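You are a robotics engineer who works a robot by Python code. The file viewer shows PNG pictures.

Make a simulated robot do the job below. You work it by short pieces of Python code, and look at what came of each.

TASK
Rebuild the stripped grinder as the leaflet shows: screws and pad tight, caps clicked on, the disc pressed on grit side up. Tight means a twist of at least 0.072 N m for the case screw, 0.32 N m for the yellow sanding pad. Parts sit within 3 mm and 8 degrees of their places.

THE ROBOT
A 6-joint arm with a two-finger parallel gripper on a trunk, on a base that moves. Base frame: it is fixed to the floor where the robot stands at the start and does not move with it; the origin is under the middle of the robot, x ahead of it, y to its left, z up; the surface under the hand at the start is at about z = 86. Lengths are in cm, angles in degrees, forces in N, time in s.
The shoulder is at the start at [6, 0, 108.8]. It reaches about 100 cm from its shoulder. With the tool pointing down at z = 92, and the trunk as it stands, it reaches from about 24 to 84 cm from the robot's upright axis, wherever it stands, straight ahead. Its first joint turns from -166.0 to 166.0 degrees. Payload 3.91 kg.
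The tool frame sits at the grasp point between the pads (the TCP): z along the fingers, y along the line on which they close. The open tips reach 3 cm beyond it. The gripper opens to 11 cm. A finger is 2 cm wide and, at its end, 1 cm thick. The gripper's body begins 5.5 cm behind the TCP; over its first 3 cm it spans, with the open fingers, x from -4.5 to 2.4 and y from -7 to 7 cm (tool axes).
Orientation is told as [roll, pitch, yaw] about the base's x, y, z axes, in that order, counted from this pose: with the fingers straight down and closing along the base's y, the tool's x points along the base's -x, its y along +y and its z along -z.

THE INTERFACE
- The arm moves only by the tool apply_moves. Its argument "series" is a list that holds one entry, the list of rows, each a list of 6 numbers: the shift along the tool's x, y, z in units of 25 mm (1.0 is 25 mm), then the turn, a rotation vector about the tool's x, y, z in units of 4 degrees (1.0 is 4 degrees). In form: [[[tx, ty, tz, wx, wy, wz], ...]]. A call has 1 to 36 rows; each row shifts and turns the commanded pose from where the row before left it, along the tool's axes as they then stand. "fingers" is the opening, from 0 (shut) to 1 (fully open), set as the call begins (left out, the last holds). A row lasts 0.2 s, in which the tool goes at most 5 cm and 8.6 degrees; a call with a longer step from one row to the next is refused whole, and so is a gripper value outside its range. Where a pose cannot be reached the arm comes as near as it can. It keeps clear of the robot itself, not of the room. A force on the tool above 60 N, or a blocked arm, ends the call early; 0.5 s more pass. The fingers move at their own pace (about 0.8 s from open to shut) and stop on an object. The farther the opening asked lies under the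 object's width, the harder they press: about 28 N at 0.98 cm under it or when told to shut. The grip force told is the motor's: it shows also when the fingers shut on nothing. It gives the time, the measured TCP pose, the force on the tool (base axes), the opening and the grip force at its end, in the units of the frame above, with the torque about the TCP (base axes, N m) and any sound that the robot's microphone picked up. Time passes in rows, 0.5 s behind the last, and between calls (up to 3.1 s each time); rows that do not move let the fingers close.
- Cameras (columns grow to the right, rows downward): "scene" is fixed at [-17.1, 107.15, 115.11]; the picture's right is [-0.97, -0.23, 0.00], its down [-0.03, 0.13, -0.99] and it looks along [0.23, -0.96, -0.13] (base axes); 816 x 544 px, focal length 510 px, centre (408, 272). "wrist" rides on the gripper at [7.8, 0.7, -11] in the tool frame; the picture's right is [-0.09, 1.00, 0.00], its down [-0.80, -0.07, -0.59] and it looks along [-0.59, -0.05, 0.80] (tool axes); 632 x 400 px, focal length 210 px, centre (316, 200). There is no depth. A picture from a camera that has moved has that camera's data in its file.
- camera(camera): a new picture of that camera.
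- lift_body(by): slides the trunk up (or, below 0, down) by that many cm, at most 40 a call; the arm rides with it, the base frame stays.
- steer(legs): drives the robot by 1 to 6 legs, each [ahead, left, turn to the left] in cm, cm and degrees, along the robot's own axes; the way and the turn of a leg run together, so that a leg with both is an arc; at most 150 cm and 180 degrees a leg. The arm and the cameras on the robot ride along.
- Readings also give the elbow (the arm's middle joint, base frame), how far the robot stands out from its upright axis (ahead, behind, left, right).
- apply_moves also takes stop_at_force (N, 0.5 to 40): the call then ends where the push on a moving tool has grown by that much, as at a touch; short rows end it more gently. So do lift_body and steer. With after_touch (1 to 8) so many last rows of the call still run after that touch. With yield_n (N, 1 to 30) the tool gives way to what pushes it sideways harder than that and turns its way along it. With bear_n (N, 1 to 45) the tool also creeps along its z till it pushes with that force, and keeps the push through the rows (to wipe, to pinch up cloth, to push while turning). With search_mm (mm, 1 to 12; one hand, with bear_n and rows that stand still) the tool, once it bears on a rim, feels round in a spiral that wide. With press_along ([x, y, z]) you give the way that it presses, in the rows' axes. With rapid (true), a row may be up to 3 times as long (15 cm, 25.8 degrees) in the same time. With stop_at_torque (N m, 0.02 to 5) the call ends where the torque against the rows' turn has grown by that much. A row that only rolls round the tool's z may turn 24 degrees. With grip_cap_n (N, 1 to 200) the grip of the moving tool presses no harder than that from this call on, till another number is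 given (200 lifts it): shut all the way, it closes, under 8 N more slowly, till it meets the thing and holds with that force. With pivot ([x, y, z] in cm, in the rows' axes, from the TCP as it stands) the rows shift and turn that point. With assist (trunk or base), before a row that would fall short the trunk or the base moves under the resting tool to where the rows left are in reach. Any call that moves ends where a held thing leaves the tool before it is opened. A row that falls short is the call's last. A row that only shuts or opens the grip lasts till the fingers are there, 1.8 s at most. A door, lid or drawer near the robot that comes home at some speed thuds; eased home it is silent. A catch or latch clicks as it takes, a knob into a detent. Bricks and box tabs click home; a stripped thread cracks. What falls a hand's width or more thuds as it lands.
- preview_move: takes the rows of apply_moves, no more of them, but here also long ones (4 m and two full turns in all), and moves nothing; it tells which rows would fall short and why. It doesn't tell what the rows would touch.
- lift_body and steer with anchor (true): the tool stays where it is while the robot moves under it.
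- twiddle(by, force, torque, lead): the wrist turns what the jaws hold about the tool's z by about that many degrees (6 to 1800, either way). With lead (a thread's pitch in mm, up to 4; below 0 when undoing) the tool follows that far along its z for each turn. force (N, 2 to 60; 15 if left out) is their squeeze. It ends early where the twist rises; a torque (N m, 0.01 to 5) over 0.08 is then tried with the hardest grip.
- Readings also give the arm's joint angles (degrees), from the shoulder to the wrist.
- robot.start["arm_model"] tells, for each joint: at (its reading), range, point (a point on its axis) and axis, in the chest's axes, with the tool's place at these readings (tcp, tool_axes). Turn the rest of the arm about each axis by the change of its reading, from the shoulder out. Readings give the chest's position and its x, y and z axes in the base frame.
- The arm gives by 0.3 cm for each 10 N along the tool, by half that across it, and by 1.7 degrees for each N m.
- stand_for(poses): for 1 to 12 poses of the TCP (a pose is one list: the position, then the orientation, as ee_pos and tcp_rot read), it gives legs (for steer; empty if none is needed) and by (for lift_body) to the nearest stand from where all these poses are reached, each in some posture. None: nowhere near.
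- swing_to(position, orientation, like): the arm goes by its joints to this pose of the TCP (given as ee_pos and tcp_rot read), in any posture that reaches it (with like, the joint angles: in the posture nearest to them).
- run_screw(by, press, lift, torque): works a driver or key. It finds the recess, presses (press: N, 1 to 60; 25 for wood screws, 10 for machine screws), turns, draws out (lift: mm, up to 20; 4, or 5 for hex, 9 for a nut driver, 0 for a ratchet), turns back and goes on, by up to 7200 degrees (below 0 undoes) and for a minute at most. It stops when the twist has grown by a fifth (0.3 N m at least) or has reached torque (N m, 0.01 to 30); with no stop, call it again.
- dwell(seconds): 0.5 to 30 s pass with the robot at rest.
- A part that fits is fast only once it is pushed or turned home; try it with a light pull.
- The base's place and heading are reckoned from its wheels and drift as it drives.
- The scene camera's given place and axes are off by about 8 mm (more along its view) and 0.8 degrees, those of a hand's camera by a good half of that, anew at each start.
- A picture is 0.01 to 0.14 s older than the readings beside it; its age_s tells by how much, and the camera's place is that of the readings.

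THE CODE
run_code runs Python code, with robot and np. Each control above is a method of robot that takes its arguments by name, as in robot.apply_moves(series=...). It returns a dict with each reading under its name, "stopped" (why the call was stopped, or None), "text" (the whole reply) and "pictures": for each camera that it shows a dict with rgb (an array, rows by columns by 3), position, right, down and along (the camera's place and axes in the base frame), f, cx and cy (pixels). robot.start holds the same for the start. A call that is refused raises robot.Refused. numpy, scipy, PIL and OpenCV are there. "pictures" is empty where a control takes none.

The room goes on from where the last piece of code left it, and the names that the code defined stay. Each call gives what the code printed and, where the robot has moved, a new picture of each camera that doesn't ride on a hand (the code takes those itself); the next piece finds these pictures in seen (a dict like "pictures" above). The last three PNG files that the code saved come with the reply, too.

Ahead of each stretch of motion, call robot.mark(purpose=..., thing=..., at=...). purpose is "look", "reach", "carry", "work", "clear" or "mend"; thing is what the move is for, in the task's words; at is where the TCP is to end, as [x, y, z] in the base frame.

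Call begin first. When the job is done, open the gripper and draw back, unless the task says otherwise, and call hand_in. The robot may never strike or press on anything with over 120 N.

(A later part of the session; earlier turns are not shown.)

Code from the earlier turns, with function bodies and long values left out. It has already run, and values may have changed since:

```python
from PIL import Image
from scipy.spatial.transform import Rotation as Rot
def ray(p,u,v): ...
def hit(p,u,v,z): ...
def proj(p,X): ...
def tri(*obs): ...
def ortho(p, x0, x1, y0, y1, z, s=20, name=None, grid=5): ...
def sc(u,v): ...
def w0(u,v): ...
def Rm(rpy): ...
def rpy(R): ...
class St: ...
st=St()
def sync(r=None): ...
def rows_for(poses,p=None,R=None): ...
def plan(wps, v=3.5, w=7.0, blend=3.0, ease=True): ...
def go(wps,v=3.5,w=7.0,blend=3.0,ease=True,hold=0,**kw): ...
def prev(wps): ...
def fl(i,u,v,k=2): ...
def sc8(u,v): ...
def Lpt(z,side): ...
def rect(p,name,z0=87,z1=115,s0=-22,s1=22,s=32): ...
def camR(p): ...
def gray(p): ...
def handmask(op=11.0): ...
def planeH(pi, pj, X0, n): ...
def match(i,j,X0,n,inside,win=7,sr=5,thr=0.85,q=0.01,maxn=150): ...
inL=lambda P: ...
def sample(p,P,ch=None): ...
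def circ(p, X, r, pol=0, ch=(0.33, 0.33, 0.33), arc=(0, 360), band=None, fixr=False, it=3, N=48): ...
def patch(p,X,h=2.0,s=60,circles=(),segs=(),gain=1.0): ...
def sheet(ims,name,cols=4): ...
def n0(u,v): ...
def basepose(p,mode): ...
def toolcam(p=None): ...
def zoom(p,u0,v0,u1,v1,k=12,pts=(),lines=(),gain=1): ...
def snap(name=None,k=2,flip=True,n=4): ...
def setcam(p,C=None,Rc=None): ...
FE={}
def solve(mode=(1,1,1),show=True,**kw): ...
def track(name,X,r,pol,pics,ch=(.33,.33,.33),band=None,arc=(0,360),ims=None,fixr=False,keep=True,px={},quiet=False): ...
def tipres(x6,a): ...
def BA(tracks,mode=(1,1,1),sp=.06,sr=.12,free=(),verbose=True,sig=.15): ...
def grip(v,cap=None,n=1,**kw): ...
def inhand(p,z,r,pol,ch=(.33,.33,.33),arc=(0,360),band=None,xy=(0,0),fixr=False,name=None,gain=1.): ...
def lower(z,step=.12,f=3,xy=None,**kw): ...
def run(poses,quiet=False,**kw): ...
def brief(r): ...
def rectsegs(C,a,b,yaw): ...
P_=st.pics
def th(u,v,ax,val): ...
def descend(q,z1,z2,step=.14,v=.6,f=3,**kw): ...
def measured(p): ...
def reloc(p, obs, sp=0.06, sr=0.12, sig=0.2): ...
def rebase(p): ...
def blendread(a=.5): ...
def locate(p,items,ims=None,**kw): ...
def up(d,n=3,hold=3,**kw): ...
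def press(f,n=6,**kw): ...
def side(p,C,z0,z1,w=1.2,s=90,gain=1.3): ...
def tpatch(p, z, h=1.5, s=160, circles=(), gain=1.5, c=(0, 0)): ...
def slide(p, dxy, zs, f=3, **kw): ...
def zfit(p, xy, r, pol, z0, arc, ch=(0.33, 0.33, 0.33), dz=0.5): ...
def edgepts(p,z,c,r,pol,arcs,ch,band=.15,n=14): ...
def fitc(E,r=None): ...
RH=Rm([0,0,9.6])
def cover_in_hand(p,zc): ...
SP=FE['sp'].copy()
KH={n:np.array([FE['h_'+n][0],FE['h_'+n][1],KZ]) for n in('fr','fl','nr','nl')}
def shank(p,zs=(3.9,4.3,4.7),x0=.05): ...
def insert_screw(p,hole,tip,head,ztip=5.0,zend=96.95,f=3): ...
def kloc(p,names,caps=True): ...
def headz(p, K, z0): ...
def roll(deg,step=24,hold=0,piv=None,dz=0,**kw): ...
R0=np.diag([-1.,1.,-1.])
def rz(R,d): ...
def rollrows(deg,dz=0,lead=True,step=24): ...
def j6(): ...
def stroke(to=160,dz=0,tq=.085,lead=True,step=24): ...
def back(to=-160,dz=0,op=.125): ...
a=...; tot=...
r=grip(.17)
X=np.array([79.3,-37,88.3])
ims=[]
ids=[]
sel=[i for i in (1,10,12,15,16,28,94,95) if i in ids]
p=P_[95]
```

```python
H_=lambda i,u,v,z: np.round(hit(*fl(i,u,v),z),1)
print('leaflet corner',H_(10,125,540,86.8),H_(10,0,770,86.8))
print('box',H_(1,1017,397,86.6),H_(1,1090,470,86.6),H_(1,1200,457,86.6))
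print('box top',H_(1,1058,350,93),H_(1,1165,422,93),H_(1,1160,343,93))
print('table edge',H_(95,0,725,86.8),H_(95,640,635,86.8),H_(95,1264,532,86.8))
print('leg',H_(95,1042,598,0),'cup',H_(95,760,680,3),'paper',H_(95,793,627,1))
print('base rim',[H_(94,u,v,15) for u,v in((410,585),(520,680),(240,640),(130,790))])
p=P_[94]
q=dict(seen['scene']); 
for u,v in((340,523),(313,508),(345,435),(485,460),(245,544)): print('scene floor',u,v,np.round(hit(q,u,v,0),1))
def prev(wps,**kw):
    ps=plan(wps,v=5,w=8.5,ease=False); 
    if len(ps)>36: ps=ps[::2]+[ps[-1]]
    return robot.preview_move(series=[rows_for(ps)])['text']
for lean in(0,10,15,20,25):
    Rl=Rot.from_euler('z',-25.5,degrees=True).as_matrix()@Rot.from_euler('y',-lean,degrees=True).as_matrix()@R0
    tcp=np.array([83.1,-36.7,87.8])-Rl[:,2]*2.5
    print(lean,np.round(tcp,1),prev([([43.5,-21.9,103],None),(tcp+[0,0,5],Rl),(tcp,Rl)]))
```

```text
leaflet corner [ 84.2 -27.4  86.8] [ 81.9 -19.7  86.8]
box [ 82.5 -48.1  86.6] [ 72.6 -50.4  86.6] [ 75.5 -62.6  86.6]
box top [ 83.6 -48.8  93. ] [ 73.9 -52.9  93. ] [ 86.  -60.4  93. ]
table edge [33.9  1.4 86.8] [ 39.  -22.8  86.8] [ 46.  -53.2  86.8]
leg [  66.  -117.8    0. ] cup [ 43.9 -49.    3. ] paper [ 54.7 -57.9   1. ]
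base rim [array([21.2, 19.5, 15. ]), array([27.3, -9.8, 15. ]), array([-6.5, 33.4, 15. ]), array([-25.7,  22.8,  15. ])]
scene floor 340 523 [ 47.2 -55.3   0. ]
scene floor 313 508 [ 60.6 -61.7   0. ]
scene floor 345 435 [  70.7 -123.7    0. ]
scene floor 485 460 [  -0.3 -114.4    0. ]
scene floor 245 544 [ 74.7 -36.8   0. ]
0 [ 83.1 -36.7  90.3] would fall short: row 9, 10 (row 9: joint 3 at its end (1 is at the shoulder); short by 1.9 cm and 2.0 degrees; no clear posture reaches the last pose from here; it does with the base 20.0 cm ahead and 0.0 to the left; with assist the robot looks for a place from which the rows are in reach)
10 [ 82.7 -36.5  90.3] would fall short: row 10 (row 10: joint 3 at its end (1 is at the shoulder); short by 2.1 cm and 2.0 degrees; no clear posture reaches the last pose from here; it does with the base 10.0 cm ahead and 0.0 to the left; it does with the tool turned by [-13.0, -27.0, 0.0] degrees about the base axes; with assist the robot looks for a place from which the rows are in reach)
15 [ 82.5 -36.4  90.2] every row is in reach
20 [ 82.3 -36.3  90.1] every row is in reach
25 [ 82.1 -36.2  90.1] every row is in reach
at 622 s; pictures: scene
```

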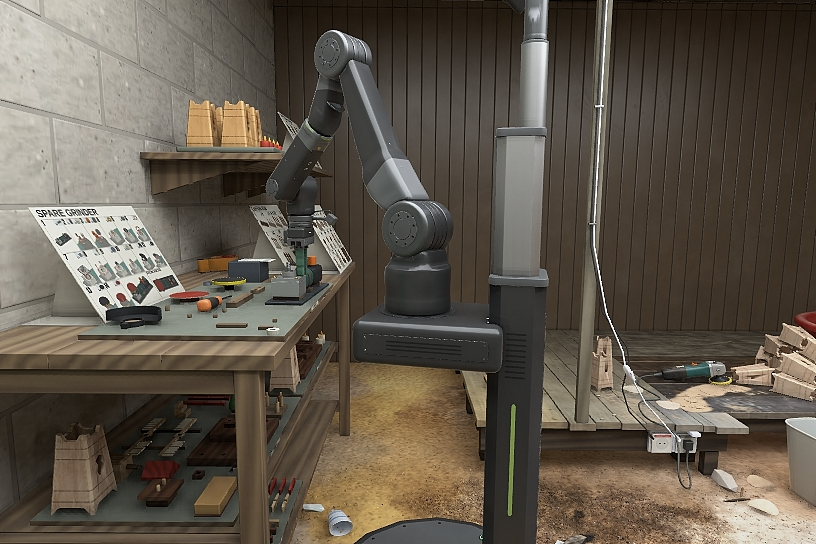

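```python
robot.mark(purpose='reach',thing='bearing',at=[83.1,-36.7,90.8])
q=st.p.copy()
go([([q[0],q[1],101.5],RH),([52,-17,105],RH)],v=3,blend=2)
r=robot.steer(legs=[[4.5,-21.5,0]]); st.last=r; print(r['text']); sync()
p=snap('a.png')
```

```text
t=624.2 | ee_pos=[51.94, -17.05, 105.0] | tcp_rot=[0.0, 0.0, 10.0] | wrist_force=[-0.2, -0.8, 0.3] | ft_torque=[0.04, 0.01, 0.03] | opening=1.84 | grasp_force=0.0
    cmd [ 52. -17. 105.] [0.  0.  9.6]
t: 626.1
ee_pos: [56.47, -38.58, 104.98]
tcp_rot: [0.0, 0.0, 9.9]
wrist_force: [-0.1, -1.3, -0.2]
ft_torque: [-0.01, -0.01, 0.02]
opening: 1.84
grasp_force: 0.0
joint angles: [12.6, 33.3, 0.0, 86.0, -0.1, 60.8, -22.6]
elbow: [29.46, -25.78, 147.44]
trunk travel left (down, up): [-50.3, 3.7]
robot x, y, heading: [4.35, -21.38, -0.1]
stands out: [58.4, 28.0, 28.0, 28.0]
chest position: [4.7, -21.54, 108.74]
chest axes: [[1.0, -0.0016, -0.0012], [0.0016, 1.0, 0.0006], [0.0012, -0.0006, 1.0]]
pic 96
at 626 s; pictures: scene, a.png
```

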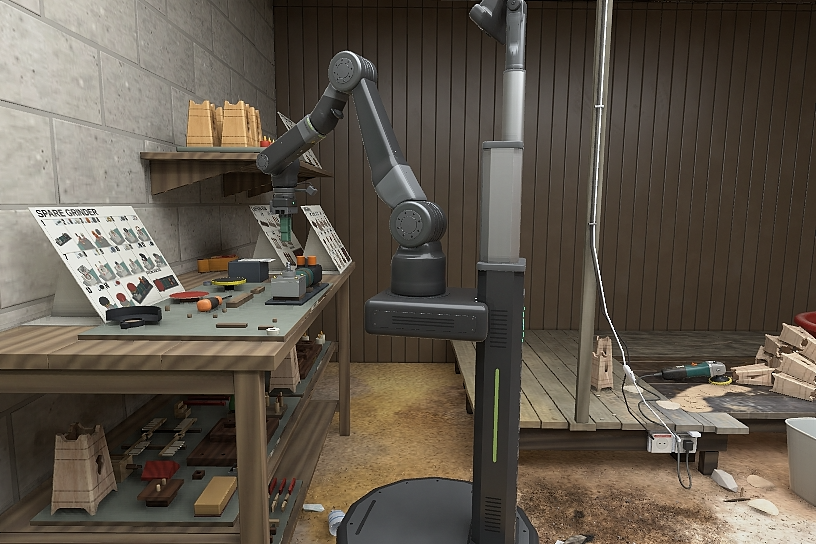

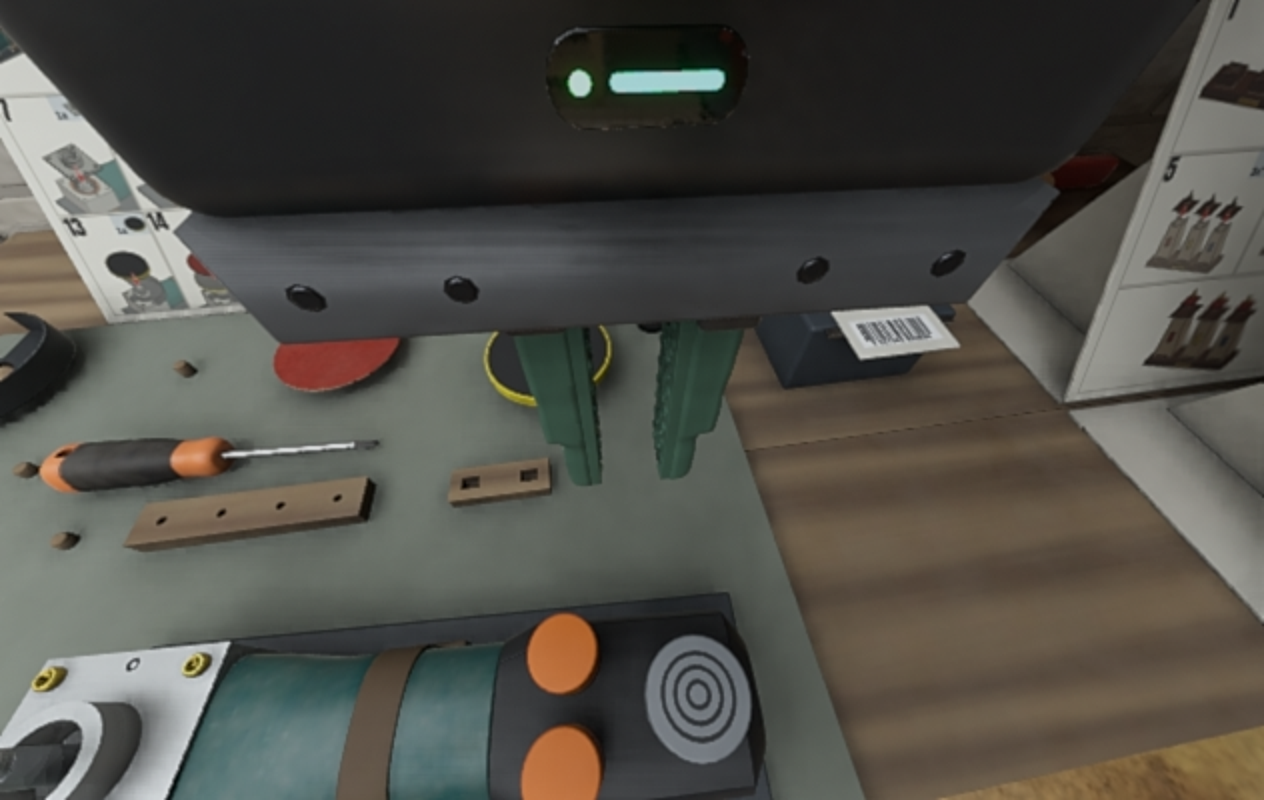

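```python
print({k:FE[k] for k in('capF','capN','ventT','pad','boss','sp')})
for n,X,r_,pol,ch in(('capF',FE['capF'],1.24,-1,(.3,1,0)),('ventT',FE['ventT'],1.9,-1,(.33,.33,.33))):
    C,rr,res=circ(p,X,r_,pol,ch,band=.4); print(n,C-X,rr,res)
for n,u,v in(('fr',196,664),('fl',45,680)):
    print(n,hit(*fl(96,u,v),94.21)-KH[n])
print(hit(*fl(96,562,653),FE['capF'][2])-FE['capF'],hit(*fl(96,699,696),FE['ventT'][2])-FE['ventT'])
```

```text
{'capF': array([ 50.54 , -36.788,  97.395]), 'capN': array([ 47.192, -37.351,  97.403]), 'ventT': array([ 49.387, -41.187,  97.194]), 'pad': array([ 71.745, -30.878,  90.256]), 'boss': array([ 61.806, -38.921,  89.288]), 'sp': array([ 45.74 , -18.642,  97.847])}
capF [0.203 0.169 0.   ] 1.2399264057606023 0.006174091443920594
ventT [-0.176  0.116  0.   ] 1.9645109593861696 0.00828590673366077
fr [0.24  0.126 0.35 ]
fl [0.174 0.209 0.35 ]
[0.153 0.165 0.   ] [ 0.434 -0.402  0.   ]
at 626 s; pictures: none, as the robot has not moved
```

```python
OFF=np.array([.2,.16,0]); FE0=dict(FE); FE={k:v+OFF for k,v in FE.items()}; KH0=dict(KH); KH={k:v+OFF for k,v in KH.items()}
SP0=np.array(SP); SP=np.array(SP)+OFF[:len(SP)]; print(SP)
B=np.array([83.1,-36.7,88.3])+OFF
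go([([78,-37,99.5],RH),([B[0],B[1],96.5],RH),([B[0],B[1],93.2],RH)],v=4,blend=2,fingers=.36)
p=snap('a.png')
```

```text
[ 45.938 -18.481  97.86 ]
t=628.6 | ee_pos=[83.35, -36.55, 93.16] | tcp_rot=[0.1, 0.1, 9.9] | wrist_force=[-0.6, 0.2, -0.5] | ft_torque=[-0.03, 0.02, 0.0] | opening=3.96 | grasp_force=0.0
    cmd [ 83.3  -36.54  93.2 ] [0.  0.  9.6]
pic 97
at 629 s; pictures: scene, a.png
```

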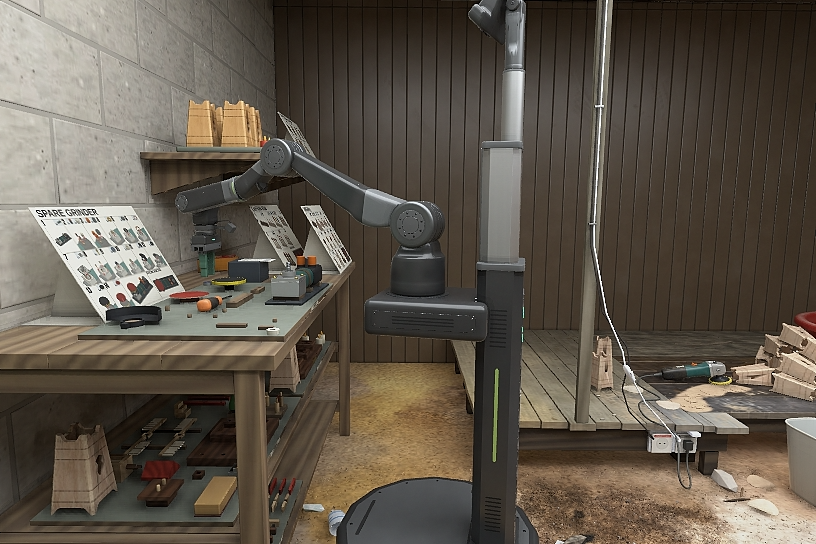

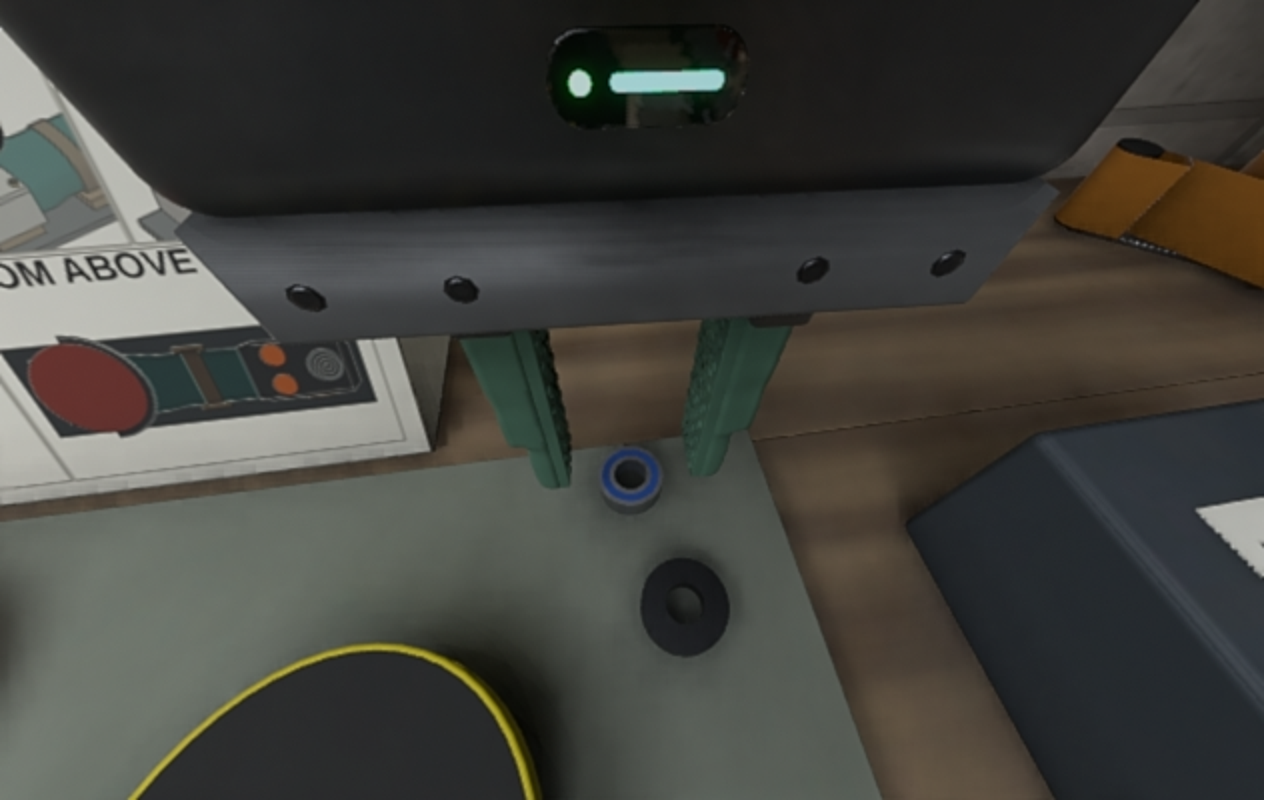

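```python
BL=(-.5,-.3,.8)
for z in(88.2,88.4,88.6):
    C,rr,res=circ(p,[83.3,-36.6,z],1.1,-1,BL,band=.3); s=f'z{z} new {np.round(C[:2],2)} r{rr:.2f}'
    for i in(10,15,16,94):
        C2,r2,_=circ(P_[i],[83.1-(z-88.3)*1.5,-36.7,z],1.1,-1,BL,band=.4); s+=f' | {i}:{np.round(C2[:2]+OFF[:2]-C[:2],2)}'
    print(s)
C,rr,res=circ(p,[83.3,-36.6,88.35],1.1,-1,BL,band=.3)
Fz=88.1
F,fr_,_=circ(p,[78.5,-38.6,Fz],1.4,1,band=.3); print(F,fr_)
sheet([patch(p,C,h=2.2,s=100,circles=[(C,rr),(C,1.3),(C,.62),(np.r_[C[:2],87.2],1.3)],gain=1.8),patch(p,F,h=2.2,s=100,circles=[(F,fr_),(F,.62),(np.r_[F[:2],87.2],fr_)],gain=2.6)],'a.png',cols=2)
```

```text
z88.2 new [ 83.54 -36.57] r1.12 | 10:[-0.   -0.05] | 15:[-0.11 -0.03] | 16:[ 0.08 -0.09] | 94:[-0.07  0.  ]
z88.4 new [ 83.44 -36.58] r1.10 | 10:[-0.16  0.1 ] | 15:[-0.29  0.03] | 16:[-0.14 -0.01] | 94:[-0.42  0.11]
z88.6 new [ 83.34 -36.59] r1.09 | 10:[-0.31  0.25] | 15:[-0.47  0.1 ] | 16:[-0.36  0.07] | 94:[-0.79  0.22]
[ 78.458 -38.568  88.1  ] 1.215603490195195
at 629 s; pictures: a.png
```

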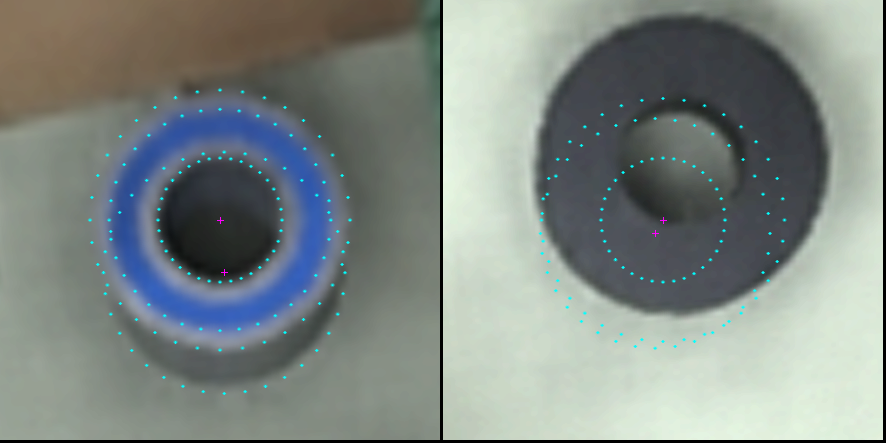

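```python
C,rr,res=circ(p,[83.54,-36.57,88.2],1.1,-1,BL,band=.2)
o=p['tR'].T@(C-p['tp']); print(o)
r=slide(p,o[:2],[92.4,91.6,91.0,90.8,90.8],f=4)
r=grip(0)
robot.mark(purpose='carry',thing='bearing',at=[SP[0],SP[1],98.6])
q=st.p.copy()
go([([q[0],q[1],97],RH),([60,-25,104.5],RH),([SP[0],SP[1],104.5],RH),([SP[0],SP[1],102.4],RH)],v=4,blend=3)
p=snap('a.png')
```

```text
[-0.27  -0.078  4.944]
t=630.0 | ee_pos=[83.48, -36.62, 90.88] | tcp_rot=[0.0, 0.0, 9.9] | wrist_force=[-0.2, -0.2, -0.3] | ft_torque=[-0.02, -0.01, -0.01] | opening=3.96 | grasp_force=0.0
    cmd [ 83.549 -36.576  90.8  ] [0.047 0.076 9.796]
t=630.8 | ee_pos=[83.5, -36.62, 90.66] | tcp_rot=[0.1, 0.3, 9.5] | wrist_force=[0.7, -1.5, 0.3] | ft_torque=[0.02, 0.02, 0.0] | opening=2.43 | grasp_force=27.9
    mean force: [0.14, -0.13, 0.08]
t=634.3 | ee_pos=[45.99, -18.33, 102.35] | tcp_rot=[0.0, 0.1, 9.4] | wrist_force=[0.1, 0.3, 0.0] | ft_torque=[0.02, -0.01, 0.0] | opening=2.43 | grasp_force=28.2
    cmd [ 45.938 -18.481 102.4  ] [0.  0.  9.6]
pic 98
at 634 s; pictures: scene, a.png
```

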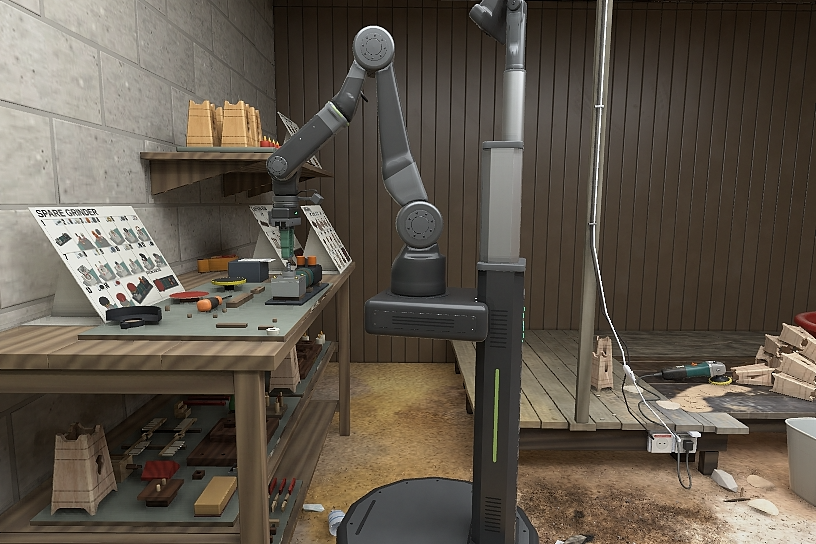

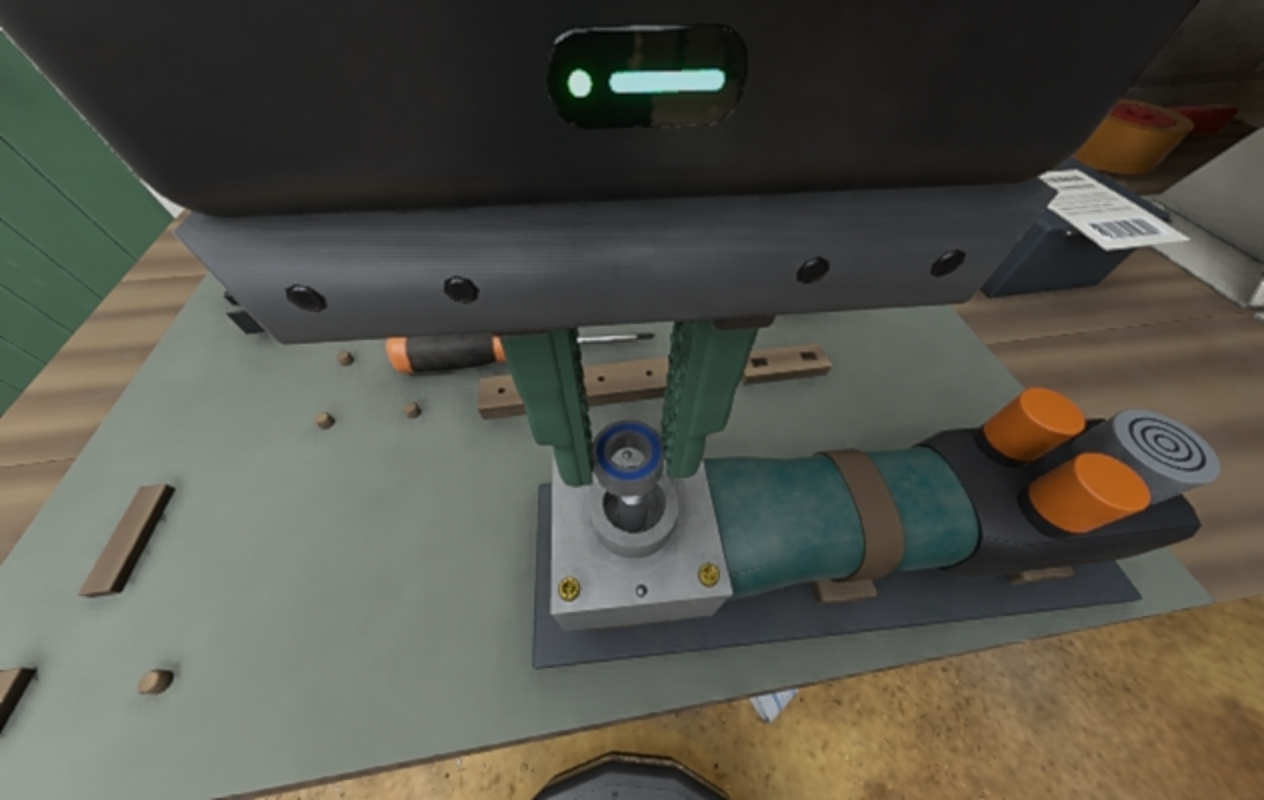

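```python
FE['bossT']=np.r_[SP[:2],95.47]; FE['bossI']=np.r_[SP[:2],95.47]
for n in KH: FE['H'+n]=np.r_[KH[n][:2]+[-.015,.04],94.2]
YB=(.5,.5,-1)
ims=[]
def gloc(p,boss=True,heads=('nl','nr'),ims=None):
    it=[]
    if boss: it+=[('bossI',1.335,1,dict(arc=(120,260),fixr=True))]
    it+=[(n,1.24,-1,dict(ch=(.3,1,0))) for n in('capF','capN') if proj(p,FE[n])[0]>25]
    return locate(p,it,ims=ims)
gloc(p,ims=ims)
for z in(2.5,2.6,2.7): b=inhand(p,z,1.12,-1,ch=BL,band=.2,arc=(0,360))
b=inhand(p,2.6,1.12,-1,ch=BL,band=.2)
for zz in(97.86,96.75,95.47): print(zz,p['tR'].T@(np.r_[SP[:2],zz]-p['tp']))
Cb=p['tp']+p['tR']@b
sheet([patch(p,FE['bossT'],h=2.4,s=100,circles=[(FE['bossT'],1.9),(FE['bossT'],1.335),(np.r_[SP[:2],93.86],1.9),(np.r_[SP[:2],96.75],.6)],gain=1.4),tpatch(p,2.6,h=2.0,s=120,circles=[(b,1.12),(b,.62),(b+[0,0,1],1.3),(b+[0,0,1],.62)],gain=1.8),patch(p,FE['Hnl'],h=1.2,s=200,circles=[(FE['Hnl'],.425)]),patch(p,FE['Hnr'],h=1.2,s=200,circles=[(FE['Hnr'],.425)])],'a.png',cols=2)
```

```text
bossI [-0.083 -0.13   0.   ] 1.335 0.006
  capF [-0.069 -0.104  0.   ] 1.249 0.01
  capN [-0.074 -0.109  0.   ] 1.249 0.012
reloc [ 45.995 -18.277 102.342] [-0.004  0.028  9.399] shift [ 0.071  0.087  0.023  0.023 -0.029  0.035] res [ 0.5  0.3 -0.1  0.   0.1  0.2]
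in hand [0.043 0.018 2.5  ] r 1.105 res 0.005
in hand [-0.013  0.015  2.6  ] r 1.113 res 0.006
in hand [-0.07  0.01  2.7 ] r 1.122 res 0.006
in hand [-0.013  0.015  2.6  ] r 1.113 res 0.006
97.86 [ 0.088 -0.192  4.482]
96.75 [ 0.088 -0.192  5.592]
95.47 [ 0.087 -0.192  6.872]
at 634 s; pictures: a.png
```

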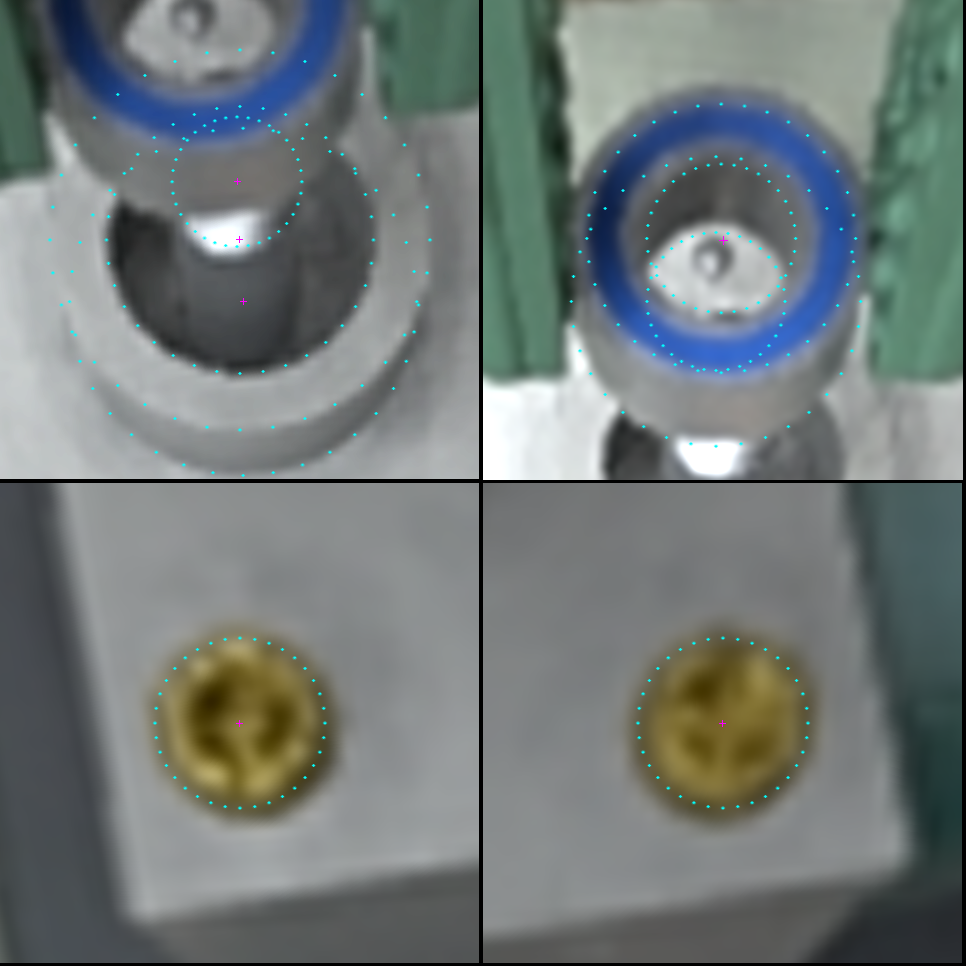

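```python
zs=[102.1,101.8]+list(np.arange(101.6,98.6,-.17))+[98.6,98.6]
r=slide(p,(.10,-.205),zs,f=3)
p=snap('a.png')
```

```text
t=637.3 | ee_pos=[45.84, -18.56, 100.33] | tcp_rot=[0.0, 0.1, 9.4] | wrist_force=[0.6, -0.4, 0.3] | ft_torque=[0.02, 0.02, -0.01] | opening=2.43 | grasp_force=28.2
    stopped in row 13: the force on the tool changed by as much as was asked; the commanded pose now lies on the row's line, as far along as the tool got
    cmd [ 45.93  -18.495 100.33 ] [-0.004  0.028  9.399]
pic 99
at 637 s; pictures: scene, a.png
```

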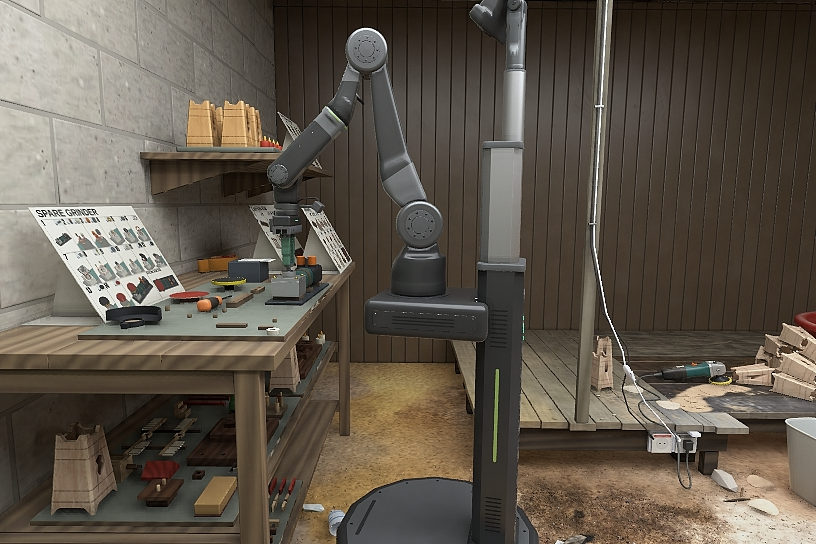

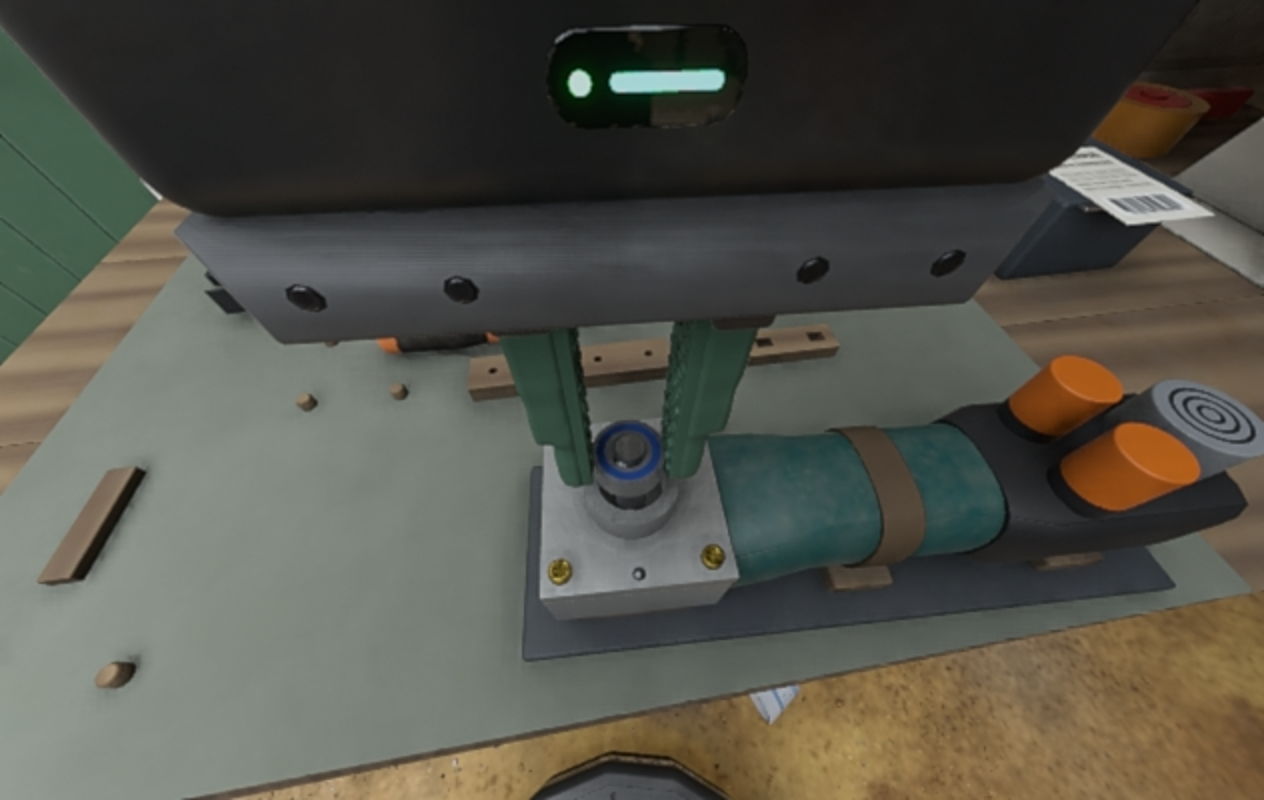

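```python
locate(p,[(n,1.24,-1,dict(ch=(.3,1,0))) for n in('capF','capN')]+[('bossT',1.9,-1,dict(arc=(150,230),fixr=True,band=.12))])
b=inhand(p,2.6,1.12,-1,ch=BL,band=.2)
s=p['tR'].T@(np.r_[SP[:2],97.86]-p['tp']); print('map',s)
s2=inhand(p,s[2],.55,-1,band=.12,xy=s[:2])
sheet([tpatch(p,2.6,h=1.5,s=200,circles=[(b,1.12),(b,.68)],gain=2.2),tpatch(p,s[2],h=1.5,s=200,circles=[(s,.5)],gain=2.2)],'a.png',cols=2)
```

```text
capF [-0.056 -0.033  0.   ] 1.245 0.015
  capN [-0.048 -0.028  0.   ] 1.249 0.008
  bossT [-0.029 -0.086  0.   ] 1.9 0.006
reloc [ 45.839 -18.411 100.337] [-0.017  0.046  9.4  ] shift [ 0.04   0.068  0.029 -0.008 -0.013  0.039] res [ 0.   0.1 -0.   0.1  0.5  0.1]
in hand [-0.013  0.014  2.6  ] r 1.114 res 0.006
map [-0.088 -0.084  2.477]
in hand [-0.062 -0.041  2.477] r 0.494 res 0.006
at 637 s; pictures: a.png
```

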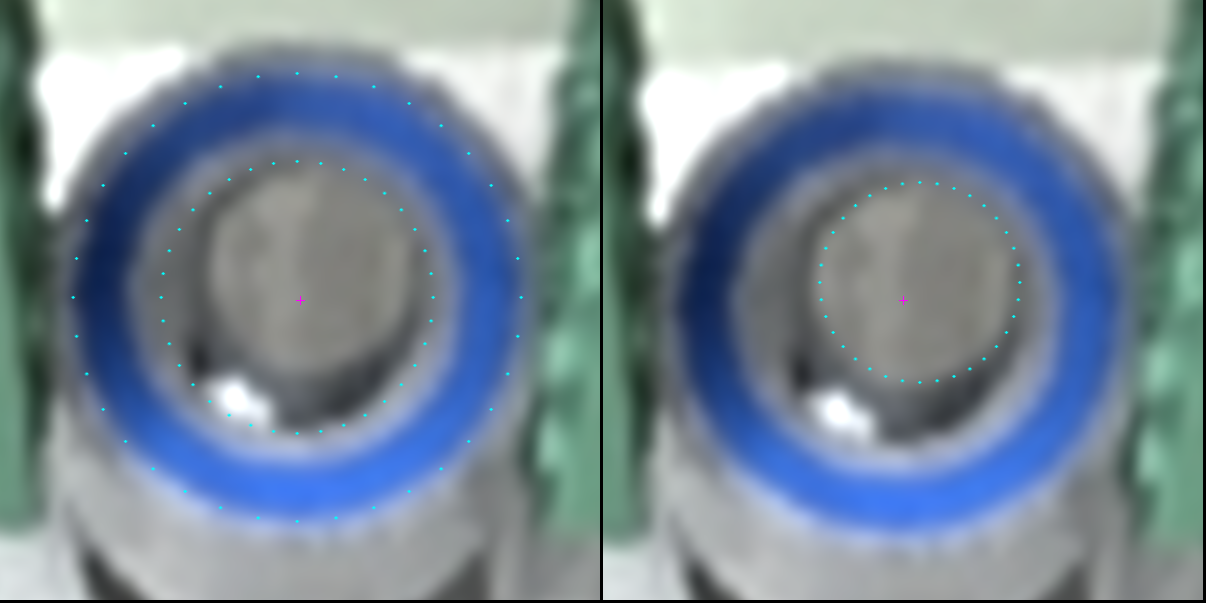

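```python
zs=[100.48,100.48]+list(np.arange(100.33,98.6,-.16))+[98.6,98.6]
r=slide(p,(-.055,-.062),zs,f=4)
p=snap('a.png')
```

```text
t=641.1 | ee_pos=[45.86, -18.64, 98.5] | tcp_rot=[0.1, 0.2, 9.4] | wrist_force=[-1.3, 0.6, 0.9] | ft_torque=[0.01, 0.05, 0.01] | opening=2.43 | grasp_force=28.0
    cmd [ 45.903 -18.464  98.6  ] [-0.017  0.046  9.4  ]
pic 100
at 641 s; pictures: scene, a.png
```

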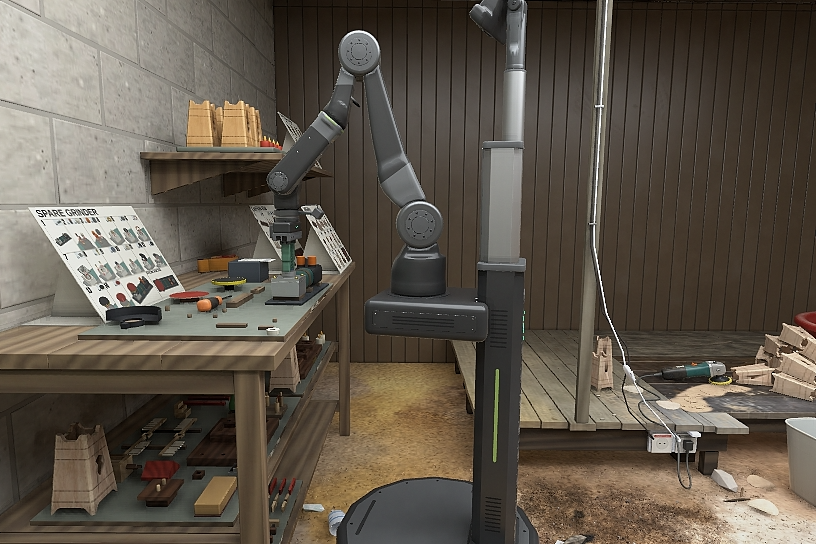

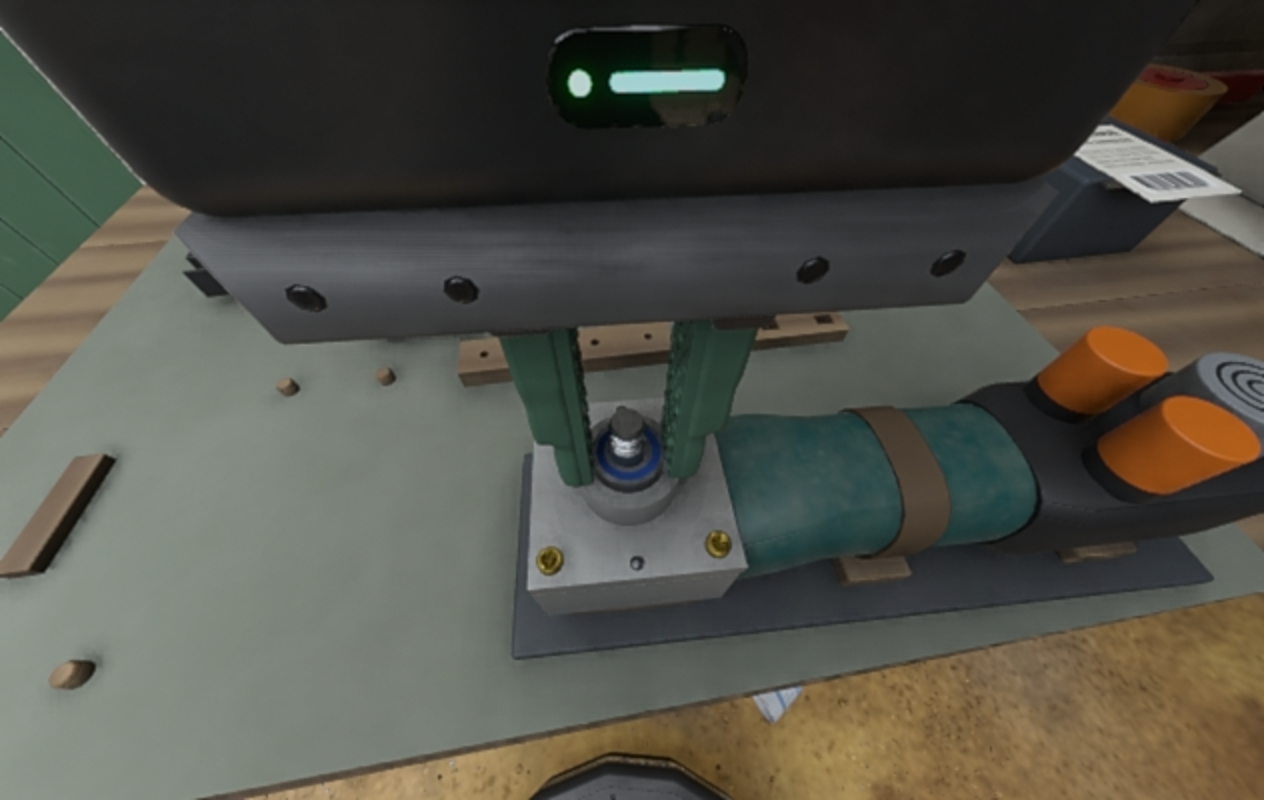

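```python
robot.mark(purpose='clear',thing='bearing',at=[SP[0],SP[1],98.6])
r=grip(.30,n=2)
p=snap('b.png')
locate(p,[(n,1.24,-1,dict(ch=(.3,1,0))) for n in('capF','capN')]+[('bossT',1.9,-1,dict(arc=(150,230),fixr=True,band=.12))])
for z in(94.8,95.0,95.2,95.4,95.6):
    C,rr,res=circ(p,np.r_[SP[:2],z],1.12,-1,BL,band=.3,arc=(60,300)); print(z,C[:2]-SP[:2],rr,res)
Image.fromarray(patch(p,FE['bossT'],h=2.4,s=130,circles=[(FE['bossT'],1.9),(FE['bossT'],1.335)],gain=1.6)).save('a.png')
```

```text
t=641.8 | ee_pos=[45.88, -18.53, 98.58] | tcp_rot=[0.0, 0.2, 9.4] | wrist_force=[-0.1, 0.1, 1.0] | ft_torque=[0.02, 0.03, 0.02] | opening=3.32 | grasp_force=0.1
    mean force: [-0.25, 1.22, 1.14]
pic 101
  capF [-0.047  0.055  0.   ] 1.259 0.014
  capN [-0.047  0.064  0.   ] 1.258 0.01
  bossT [-0.036  0.046  0.   ] 1.9 0.005
reloc [ 45.924 -18.602  98.602] [-0.004  0.1    9.401] shift [ 0.029 -0.017  0.011 -0.013 -0.002  0.025] res [ 0.1  0.  -0.1  0.1 -0.2  0.1]
94.8 [0.083 0.039] 1.1244556063408722 0.00614379574822994
95.0 [-0.021  0.029] 1.1085996510112113 0.006672206138131044
95.2 [-0.125  0.019] 1.0922262246854668 0.006158540128666222
95.4 [-0.23   0.008] 1.0762353539716294 0.006294477631878381
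95.6 [-0.334 -0.002] 1.0601996337051705 0.0062372601254755255
at 642 s; pictures: scene, b.png, a.png
```

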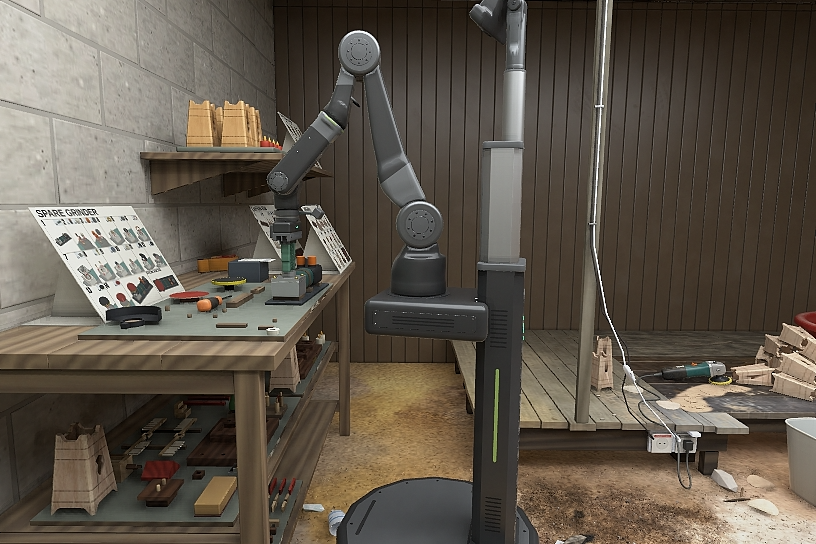

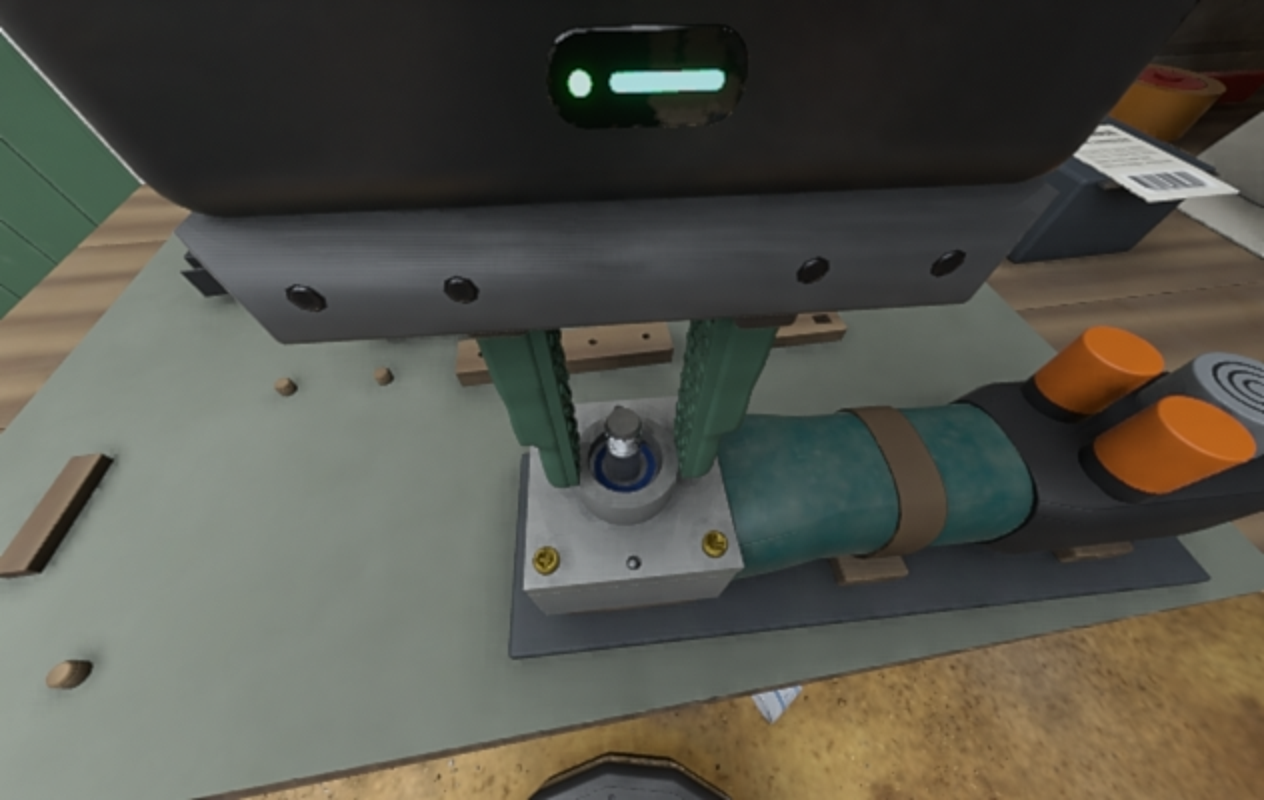

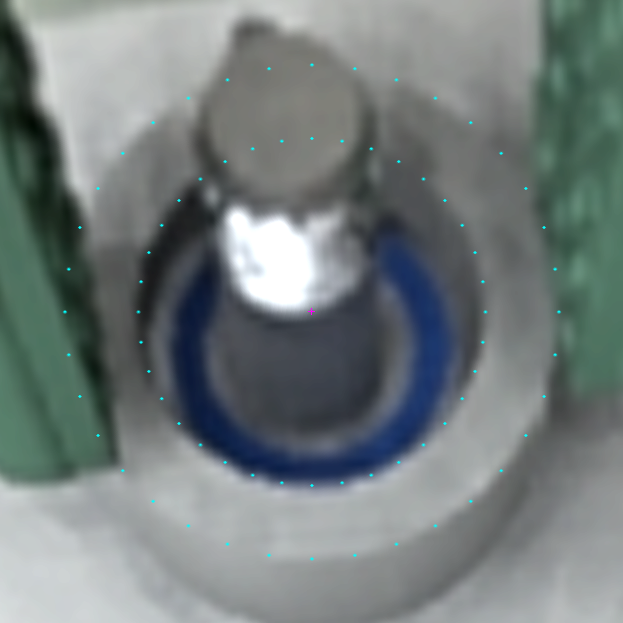

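```python
X=np.array([33.76,13.76,88.17])
sheet([patch(P_[i],X,h=6,s=35,gain=1.) for i in(0,31,69,70,79,88)],'a.png',cols=3)
for i in(0,31,69,70,79,88): print(i,np.round(P_[i]['position'],1))
```

```text
0 [ 38.5  21.3 124.9]
31 [ 52.1  15.9 104.8]
69 [ 56.4 -20.5 107.7]
70 [ 56.4 -20.4 107.3]
79 [ 49.5 -14.5 107.2]
88 [ 55.4 -14.7 107.2]
at 642 s; pictures: a.png
```

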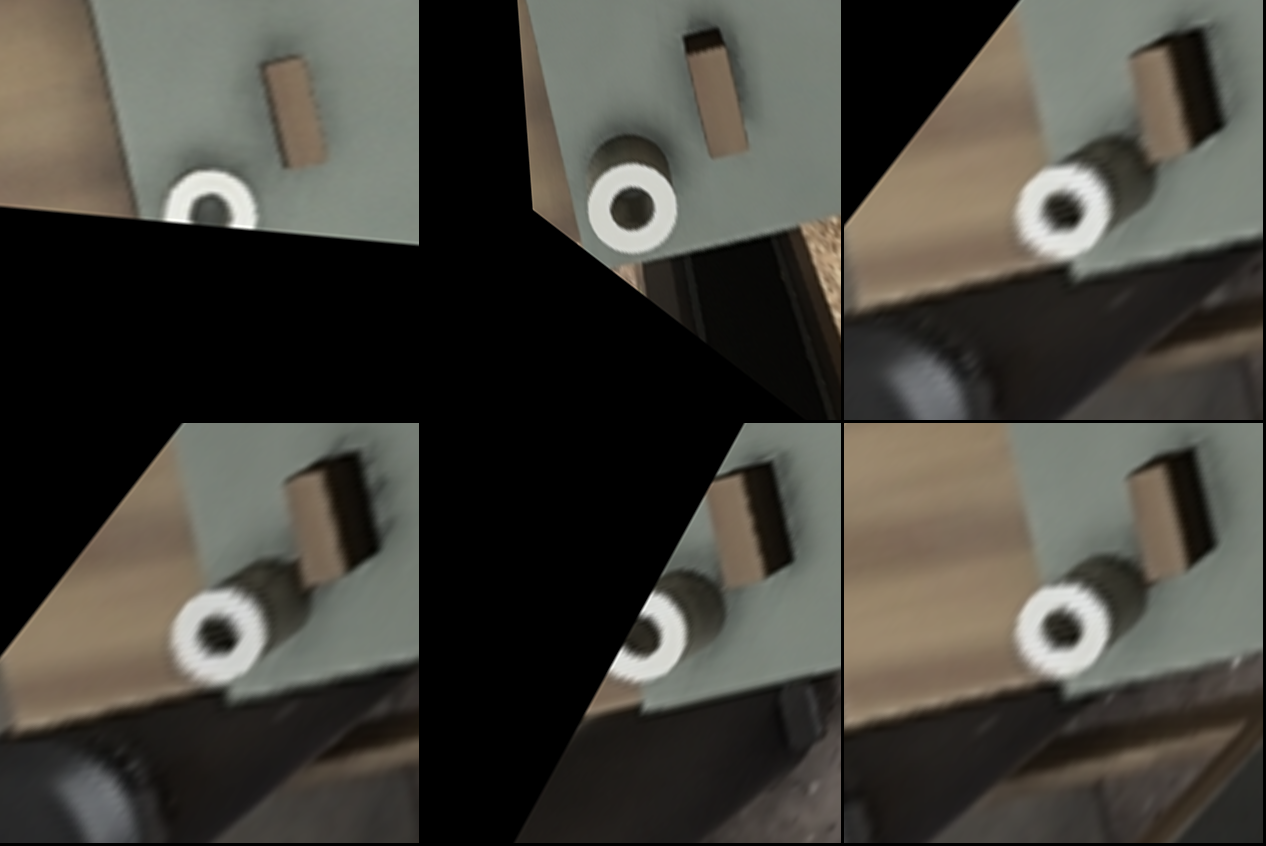

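```python
rebase(p); q=st.p.copy()
S=X+OFF; RY=Rm([0,0,-12])
robot.mark(purpose='reach',thing='spacer ring',at=[S[0],S[1],90.8])
go([([q[0],q[1],103],RH),([37,7,99.5],[0,0,-8]),([S[0],S[1],96.5],RY),([S[0],S[1],93.2],RY)],v=4,blend=2,fingers=.34)
p=snap('b.png')
for z in(88.0,88.17,88.3):
    C,rr,res=circ(p,[S[0],S[1],z],1.3,-1,band=.3); print(z,C,rr,res,circ(p,C,.62,1,band=.2)[:2])
C,rr,res=circ(p,S,1.3,-1,band=.3)
Image.fromarray(patch(p,C,h=3,s=100,circles=[(C,rr),(C,.62),(np.r_[C[:2],87.2],rr)],gain=1.)).save('a.png')
```

```text
t=645.4 | ee_pos=[34.03, 13.98, 93.19] | tcp_rot=[-0.2, 0.0, -11.7] | wrist_force=[0.2, -0.2, 0.8] | ft_torque=[0.0, -0.01, 0.01] | opening=3.74 | grasp_force=0.1
    cmd [33.96 13.92 93.2 ] [  0.   0. -12.]
pic 102
88.0 [33.7   13.848 88.   ] 1.2937870035618553 0.007419298756335967 (array([33.705, 13.848, 88.   ]), np.float64(0.6355149886490337))
88.17 [33.625 13.872 88.17 ] 1.2793987936680806 0.00765539237024008 (array([33.631, 13.872, 88.17 ]), np.float64(0.6282882119292316))
88.3 [33.569 13.89  88.3  ] 1.2687198041739778 0.006772449966232901 (array([33.575, 13.891, 88.3  ]), np.float64(0.6230221703754933))
at 645 s; pictures: scene, b.png, a.png
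```

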